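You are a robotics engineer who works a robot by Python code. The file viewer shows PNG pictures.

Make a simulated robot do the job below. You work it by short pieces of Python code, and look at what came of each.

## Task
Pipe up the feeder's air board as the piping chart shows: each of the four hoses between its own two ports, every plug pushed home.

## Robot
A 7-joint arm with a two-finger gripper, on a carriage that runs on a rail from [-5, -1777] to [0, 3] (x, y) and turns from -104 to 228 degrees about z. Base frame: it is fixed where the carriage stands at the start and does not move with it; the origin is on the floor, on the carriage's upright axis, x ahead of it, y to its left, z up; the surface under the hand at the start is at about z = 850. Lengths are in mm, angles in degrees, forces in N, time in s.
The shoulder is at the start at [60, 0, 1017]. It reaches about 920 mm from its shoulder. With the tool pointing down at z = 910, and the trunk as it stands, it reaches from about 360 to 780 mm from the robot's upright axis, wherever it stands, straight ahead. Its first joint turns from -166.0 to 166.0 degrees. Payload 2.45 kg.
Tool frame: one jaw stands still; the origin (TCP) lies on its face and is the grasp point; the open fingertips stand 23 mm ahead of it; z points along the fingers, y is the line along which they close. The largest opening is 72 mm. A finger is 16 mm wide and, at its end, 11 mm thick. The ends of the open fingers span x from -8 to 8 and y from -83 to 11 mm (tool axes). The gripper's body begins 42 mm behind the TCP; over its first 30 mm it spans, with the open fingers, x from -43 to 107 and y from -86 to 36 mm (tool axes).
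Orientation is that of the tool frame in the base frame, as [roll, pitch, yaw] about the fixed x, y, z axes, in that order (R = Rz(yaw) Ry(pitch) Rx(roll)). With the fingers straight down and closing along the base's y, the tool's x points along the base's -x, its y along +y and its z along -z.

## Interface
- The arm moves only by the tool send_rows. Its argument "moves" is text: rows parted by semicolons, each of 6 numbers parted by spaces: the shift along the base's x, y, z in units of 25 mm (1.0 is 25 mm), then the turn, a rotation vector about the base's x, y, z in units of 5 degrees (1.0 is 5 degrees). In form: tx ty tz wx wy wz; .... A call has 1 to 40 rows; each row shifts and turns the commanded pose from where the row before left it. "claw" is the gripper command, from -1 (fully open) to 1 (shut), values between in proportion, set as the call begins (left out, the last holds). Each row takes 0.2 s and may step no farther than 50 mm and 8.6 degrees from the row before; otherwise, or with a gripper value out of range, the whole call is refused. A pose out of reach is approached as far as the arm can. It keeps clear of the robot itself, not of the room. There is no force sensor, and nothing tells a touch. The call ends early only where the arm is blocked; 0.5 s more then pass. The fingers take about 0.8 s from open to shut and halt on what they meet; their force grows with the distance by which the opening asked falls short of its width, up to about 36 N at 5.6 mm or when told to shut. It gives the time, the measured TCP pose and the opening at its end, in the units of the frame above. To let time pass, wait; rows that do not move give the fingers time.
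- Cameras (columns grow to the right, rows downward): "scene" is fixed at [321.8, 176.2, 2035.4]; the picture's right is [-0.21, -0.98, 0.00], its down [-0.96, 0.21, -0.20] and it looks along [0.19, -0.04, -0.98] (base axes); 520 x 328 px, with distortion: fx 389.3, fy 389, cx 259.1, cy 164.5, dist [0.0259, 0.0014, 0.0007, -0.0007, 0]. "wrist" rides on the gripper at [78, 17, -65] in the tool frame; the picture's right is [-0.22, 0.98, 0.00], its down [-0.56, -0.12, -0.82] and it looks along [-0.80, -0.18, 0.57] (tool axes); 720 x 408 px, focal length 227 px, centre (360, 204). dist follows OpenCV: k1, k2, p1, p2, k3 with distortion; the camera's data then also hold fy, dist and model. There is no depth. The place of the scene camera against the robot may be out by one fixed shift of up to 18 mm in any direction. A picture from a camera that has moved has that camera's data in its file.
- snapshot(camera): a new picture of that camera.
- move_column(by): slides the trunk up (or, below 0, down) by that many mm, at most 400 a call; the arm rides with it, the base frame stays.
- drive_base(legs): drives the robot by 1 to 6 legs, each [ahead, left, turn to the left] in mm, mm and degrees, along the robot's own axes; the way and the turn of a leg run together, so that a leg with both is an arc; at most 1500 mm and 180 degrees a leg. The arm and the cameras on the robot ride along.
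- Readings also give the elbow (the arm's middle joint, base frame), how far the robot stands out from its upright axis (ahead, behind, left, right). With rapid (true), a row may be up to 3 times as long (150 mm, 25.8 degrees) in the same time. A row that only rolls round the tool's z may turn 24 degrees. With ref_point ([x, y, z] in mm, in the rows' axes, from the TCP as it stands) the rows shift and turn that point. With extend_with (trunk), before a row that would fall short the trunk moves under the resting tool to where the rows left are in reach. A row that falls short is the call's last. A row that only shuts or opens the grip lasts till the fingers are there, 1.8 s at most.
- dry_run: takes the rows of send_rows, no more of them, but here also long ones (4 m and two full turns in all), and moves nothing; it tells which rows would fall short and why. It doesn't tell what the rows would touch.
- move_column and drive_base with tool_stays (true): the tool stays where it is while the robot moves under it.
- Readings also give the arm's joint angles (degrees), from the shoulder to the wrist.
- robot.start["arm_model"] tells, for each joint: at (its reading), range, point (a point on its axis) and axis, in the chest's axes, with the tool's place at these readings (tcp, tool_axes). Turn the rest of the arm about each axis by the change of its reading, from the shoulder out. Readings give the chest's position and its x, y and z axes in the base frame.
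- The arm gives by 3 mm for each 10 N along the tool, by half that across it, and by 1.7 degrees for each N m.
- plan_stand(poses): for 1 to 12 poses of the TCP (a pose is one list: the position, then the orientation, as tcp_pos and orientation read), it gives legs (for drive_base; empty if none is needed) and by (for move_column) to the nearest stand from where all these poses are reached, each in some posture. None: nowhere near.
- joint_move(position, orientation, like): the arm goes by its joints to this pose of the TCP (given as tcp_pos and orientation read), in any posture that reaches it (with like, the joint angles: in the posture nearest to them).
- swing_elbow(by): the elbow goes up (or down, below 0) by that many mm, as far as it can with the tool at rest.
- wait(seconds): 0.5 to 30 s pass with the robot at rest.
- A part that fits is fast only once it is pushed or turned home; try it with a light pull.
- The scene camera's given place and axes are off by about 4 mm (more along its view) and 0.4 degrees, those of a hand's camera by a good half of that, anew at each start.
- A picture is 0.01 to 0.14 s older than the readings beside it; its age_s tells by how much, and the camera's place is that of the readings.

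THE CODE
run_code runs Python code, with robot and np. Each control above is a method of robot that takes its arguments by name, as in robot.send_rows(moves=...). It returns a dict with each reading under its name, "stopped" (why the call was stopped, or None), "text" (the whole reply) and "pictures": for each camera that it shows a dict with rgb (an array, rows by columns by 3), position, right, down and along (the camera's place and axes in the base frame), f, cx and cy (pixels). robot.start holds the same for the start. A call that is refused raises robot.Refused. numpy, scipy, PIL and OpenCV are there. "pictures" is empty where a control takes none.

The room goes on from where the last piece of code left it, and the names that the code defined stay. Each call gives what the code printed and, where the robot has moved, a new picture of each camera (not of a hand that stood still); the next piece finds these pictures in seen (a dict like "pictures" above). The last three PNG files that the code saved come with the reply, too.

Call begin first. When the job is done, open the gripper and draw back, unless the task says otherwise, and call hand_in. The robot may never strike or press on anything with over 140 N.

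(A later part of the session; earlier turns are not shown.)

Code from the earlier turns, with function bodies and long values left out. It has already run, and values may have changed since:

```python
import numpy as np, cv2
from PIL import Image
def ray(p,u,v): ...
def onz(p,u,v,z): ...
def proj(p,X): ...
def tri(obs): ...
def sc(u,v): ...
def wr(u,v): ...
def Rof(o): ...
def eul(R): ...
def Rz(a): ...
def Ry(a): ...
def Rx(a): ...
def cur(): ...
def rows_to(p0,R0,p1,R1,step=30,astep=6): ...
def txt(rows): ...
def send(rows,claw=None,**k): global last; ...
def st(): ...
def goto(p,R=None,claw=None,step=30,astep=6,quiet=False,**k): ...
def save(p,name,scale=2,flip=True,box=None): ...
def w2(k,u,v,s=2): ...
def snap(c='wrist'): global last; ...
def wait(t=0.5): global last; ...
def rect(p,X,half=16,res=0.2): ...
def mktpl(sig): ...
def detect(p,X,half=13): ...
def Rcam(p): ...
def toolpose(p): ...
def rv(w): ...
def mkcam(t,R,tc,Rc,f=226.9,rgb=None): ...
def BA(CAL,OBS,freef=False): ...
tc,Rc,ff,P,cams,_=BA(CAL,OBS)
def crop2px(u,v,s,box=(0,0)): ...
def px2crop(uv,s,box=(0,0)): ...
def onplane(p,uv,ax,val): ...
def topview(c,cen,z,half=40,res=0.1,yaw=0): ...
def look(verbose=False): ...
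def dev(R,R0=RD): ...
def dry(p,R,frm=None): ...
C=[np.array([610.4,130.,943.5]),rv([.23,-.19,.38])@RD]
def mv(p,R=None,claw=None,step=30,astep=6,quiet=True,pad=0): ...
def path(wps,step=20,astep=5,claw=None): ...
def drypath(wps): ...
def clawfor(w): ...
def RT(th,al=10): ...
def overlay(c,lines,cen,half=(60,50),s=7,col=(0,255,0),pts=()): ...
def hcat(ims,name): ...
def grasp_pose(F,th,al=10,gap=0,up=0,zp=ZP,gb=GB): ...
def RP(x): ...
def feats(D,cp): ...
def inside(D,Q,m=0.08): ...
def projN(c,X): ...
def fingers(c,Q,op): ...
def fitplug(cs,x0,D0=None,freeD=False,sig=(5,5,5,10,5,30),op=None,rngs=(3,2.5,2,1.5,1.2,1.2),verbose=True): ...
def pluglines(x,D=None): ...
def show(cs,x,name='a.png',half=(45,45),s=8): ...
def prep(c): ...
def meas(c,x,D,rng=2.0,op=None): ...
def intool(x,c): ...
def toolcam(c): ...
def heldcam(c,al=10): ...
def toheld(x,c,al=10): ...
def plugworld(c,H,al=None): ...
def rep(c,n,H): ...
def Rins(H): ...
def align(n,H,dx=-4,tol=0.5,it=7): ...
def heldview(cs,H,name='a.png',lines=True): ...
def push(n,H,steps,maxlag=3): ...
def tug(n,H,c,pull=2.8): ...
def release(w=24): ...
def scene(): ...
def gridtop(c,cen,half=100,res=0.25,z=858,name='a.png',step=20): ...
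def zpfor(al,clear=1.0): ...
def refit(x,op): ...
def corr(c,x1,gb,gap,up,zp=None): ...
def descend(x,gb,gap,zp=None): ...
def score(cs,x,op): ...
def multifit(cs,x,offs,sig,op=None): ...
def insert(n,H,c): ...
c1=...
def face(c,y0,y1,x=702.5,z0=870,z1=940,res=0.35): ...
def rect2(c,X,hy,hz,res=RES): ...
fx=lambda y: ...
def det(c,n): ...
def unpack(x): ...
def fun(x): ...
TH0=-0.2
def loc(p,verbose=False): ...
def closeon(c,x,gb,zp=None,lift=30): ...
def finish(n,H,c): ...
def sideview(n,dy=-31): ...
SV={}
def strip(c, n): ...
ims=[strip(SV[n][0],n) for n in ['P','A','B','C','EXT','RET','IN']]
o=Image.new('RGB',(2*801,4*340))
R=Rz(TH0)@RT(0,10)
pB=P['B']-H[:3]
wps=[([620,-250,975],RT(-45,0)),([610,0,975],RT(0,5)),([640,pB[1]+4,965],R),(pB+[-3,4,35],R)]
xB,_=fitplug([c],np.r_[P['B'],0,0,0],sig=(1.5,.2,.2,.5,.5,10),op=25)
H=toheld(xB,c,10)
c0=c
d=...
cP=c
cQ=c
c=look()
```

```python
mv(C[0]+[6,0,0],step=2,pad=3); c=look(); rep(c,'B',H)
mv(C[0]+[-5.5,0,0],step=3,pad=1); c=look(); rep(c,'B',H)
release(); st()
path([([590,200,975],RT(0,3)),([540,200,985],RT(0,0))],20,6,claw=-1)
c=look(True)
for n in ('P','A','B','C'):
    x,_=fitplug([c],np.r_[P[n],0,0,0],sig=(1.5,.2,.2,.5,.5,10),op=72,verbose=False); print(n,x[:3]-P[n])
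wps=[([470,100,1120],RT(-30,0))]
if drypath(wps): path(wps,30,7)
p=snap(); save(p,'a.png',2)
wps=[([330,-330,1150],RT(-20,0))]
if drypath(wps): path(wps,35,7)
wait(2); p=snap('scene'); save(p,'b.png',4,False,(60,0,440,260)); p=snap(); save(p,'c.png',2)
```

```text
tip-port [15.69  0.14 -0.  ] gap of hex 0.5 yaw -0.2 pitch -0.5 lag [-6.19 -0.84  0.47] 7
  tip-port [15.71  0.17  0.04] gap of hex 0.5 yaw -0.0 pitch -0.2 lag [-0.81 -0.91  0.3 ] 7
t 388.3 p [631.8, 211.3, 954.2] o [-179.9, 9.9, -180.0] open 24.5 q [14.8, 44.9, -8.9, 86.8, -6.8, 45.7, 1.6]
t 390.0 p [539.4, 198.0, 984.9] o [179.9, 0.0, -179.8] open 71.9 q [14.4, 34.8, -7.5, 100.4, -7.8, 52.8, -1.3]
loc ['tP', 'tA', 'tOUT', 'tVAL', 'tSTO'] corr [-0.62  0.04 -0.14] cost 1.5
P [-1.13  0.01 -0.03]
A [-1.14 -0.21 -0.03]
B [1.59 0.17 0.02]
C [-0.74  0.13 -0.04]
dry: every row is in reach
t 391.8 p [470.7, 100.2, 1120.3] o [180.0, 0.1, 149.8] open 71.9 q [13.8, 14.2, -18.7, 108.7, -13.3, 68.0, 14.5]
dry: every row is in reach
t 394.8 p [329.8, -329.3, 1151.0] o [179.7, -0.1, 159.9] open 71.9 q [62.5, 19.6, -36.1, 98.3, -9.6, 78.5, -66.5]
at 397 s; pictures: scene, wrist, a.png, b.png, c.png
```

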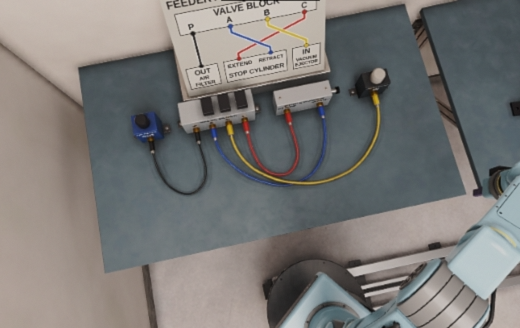

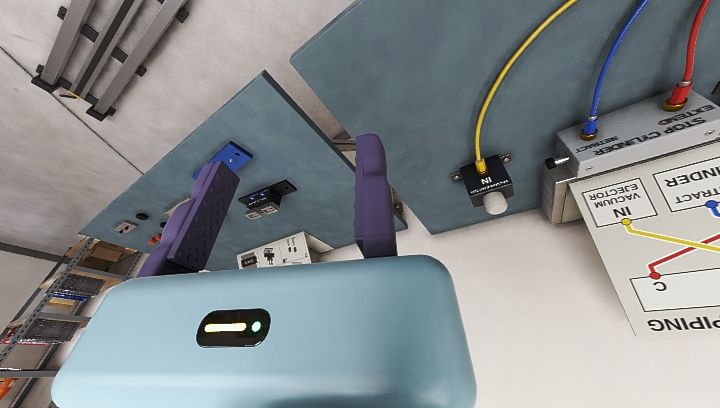

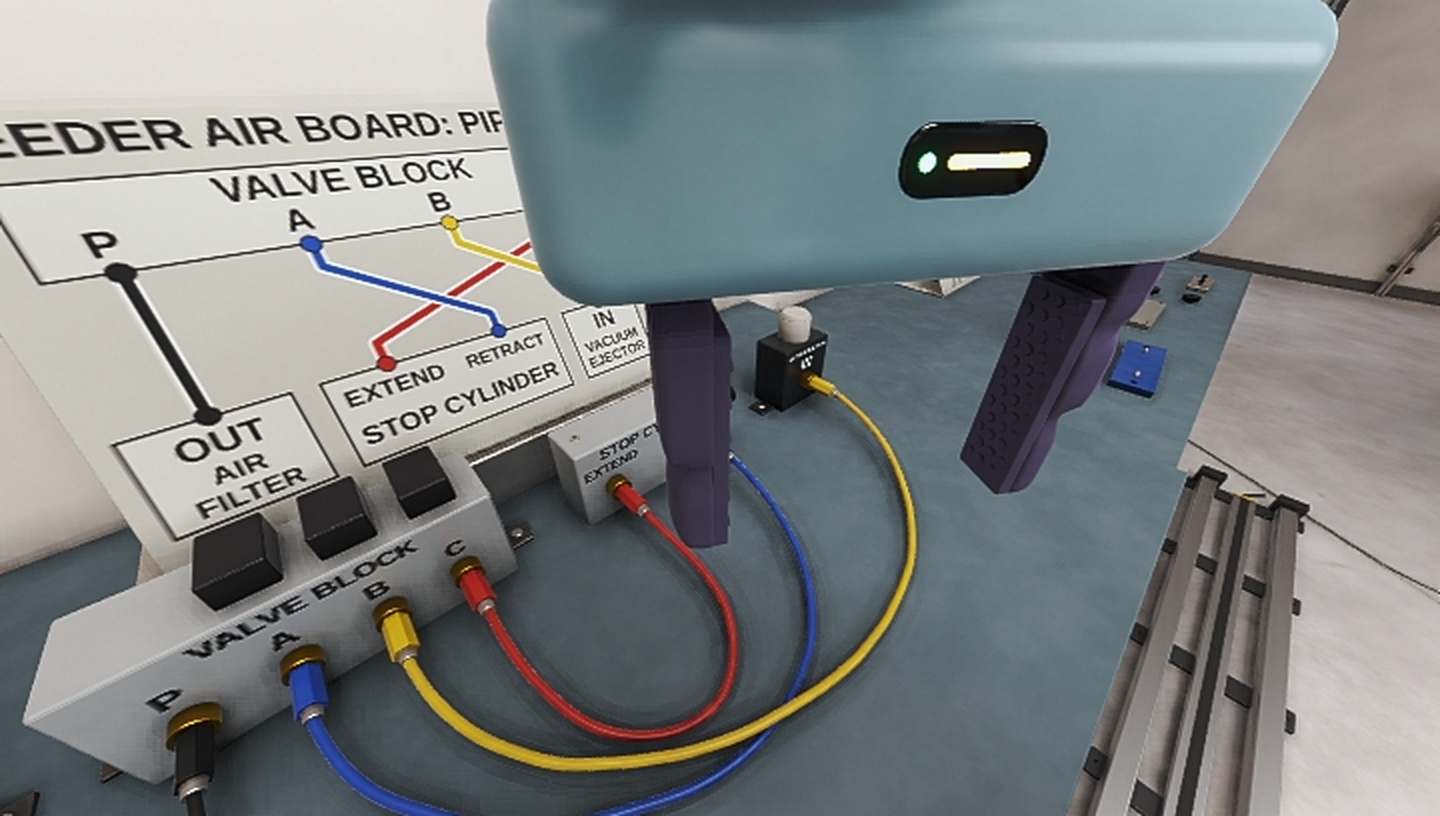

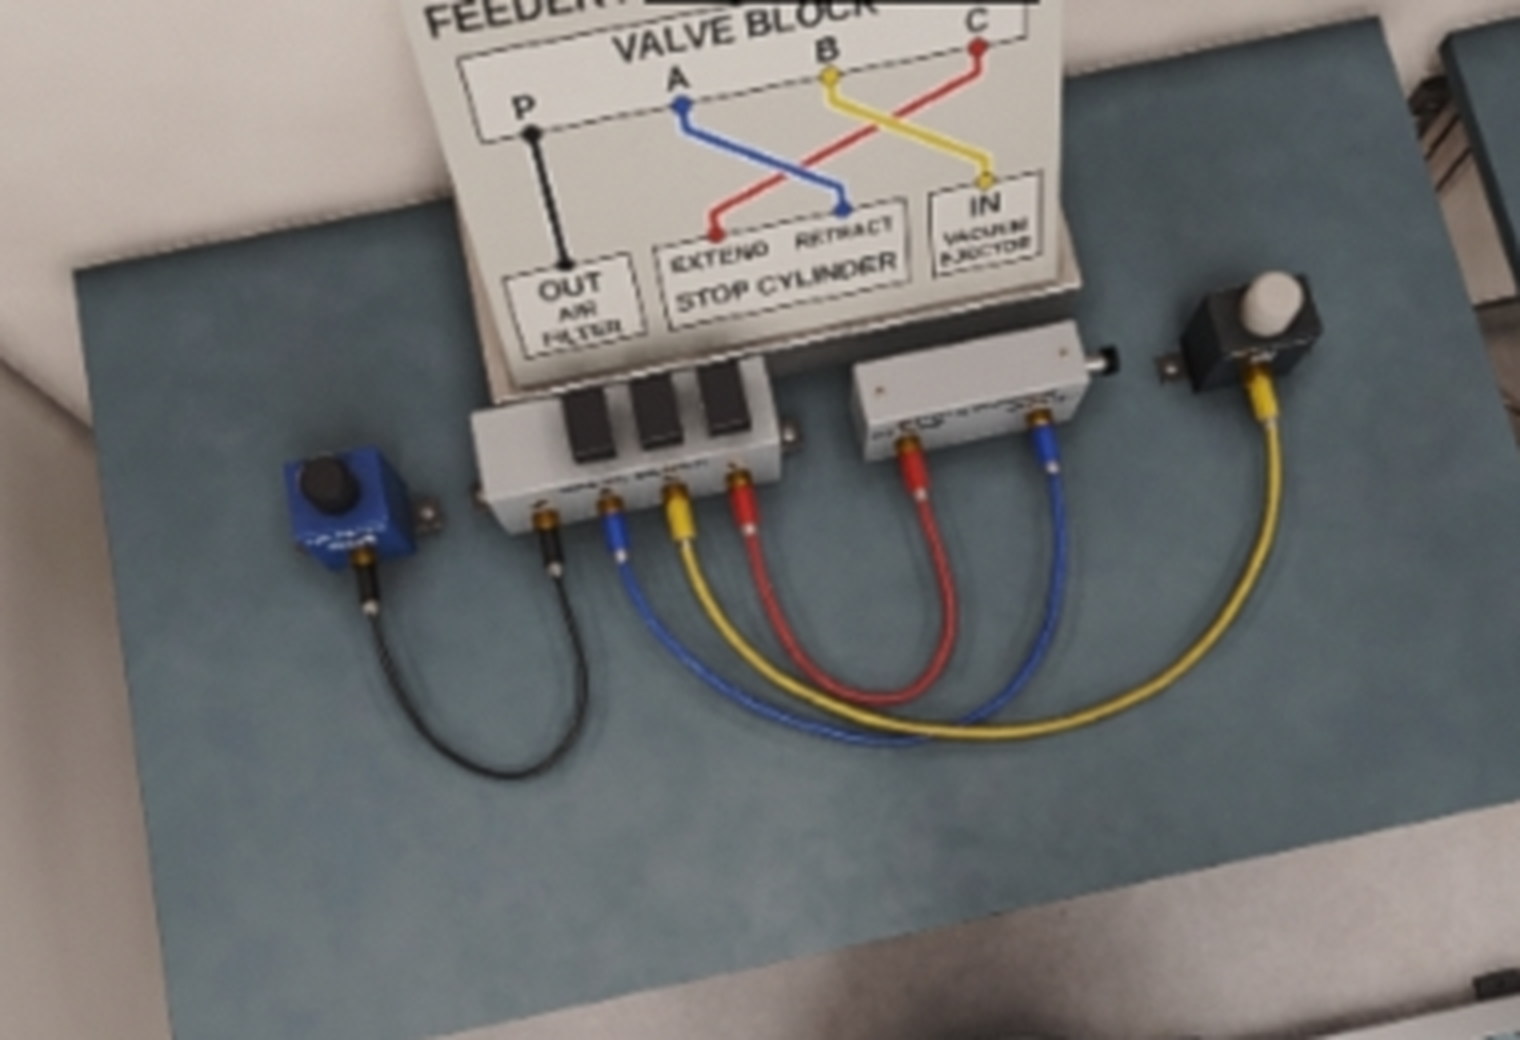

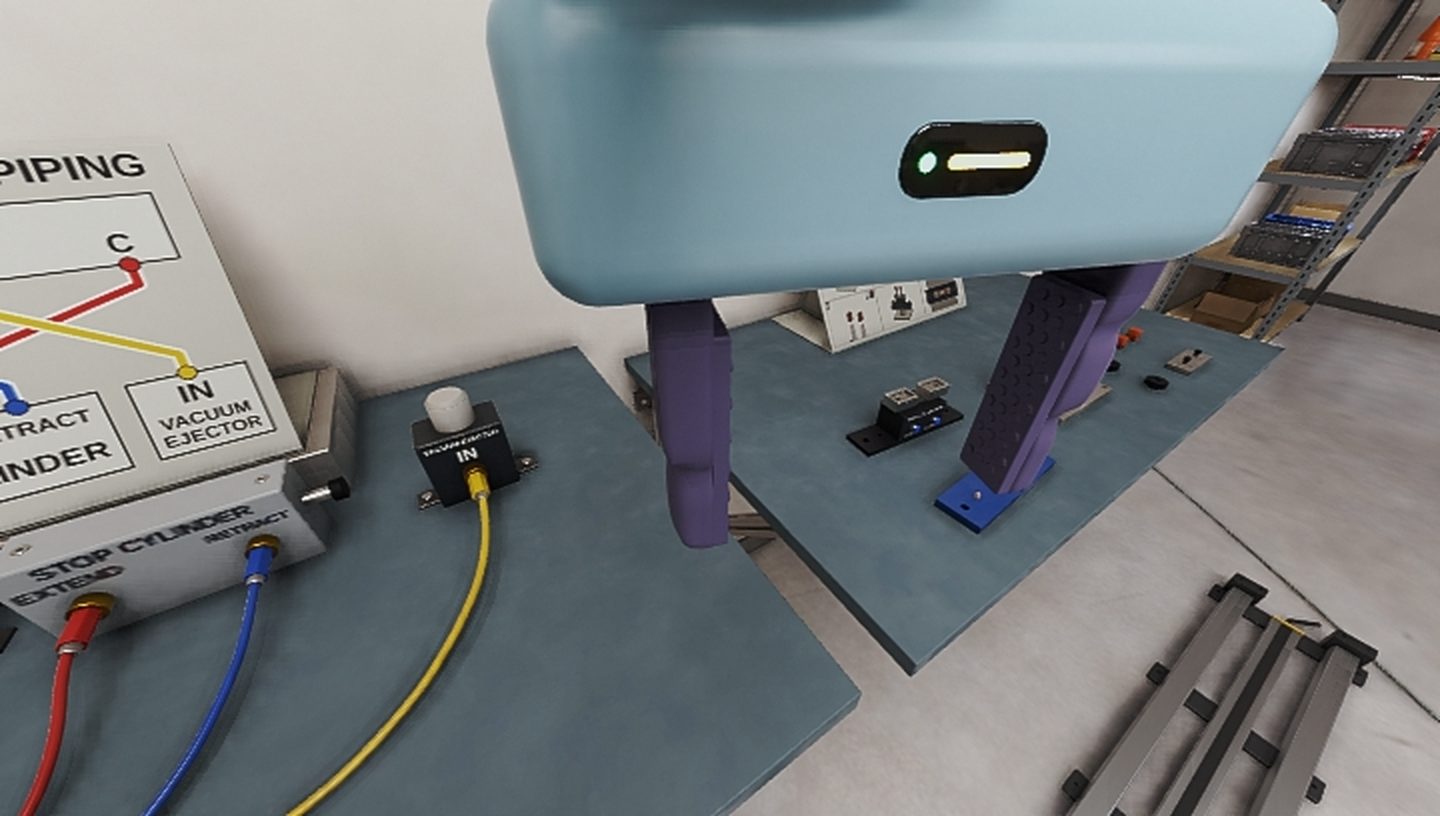

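Request:
hand_in()

```text
Handed in.
```

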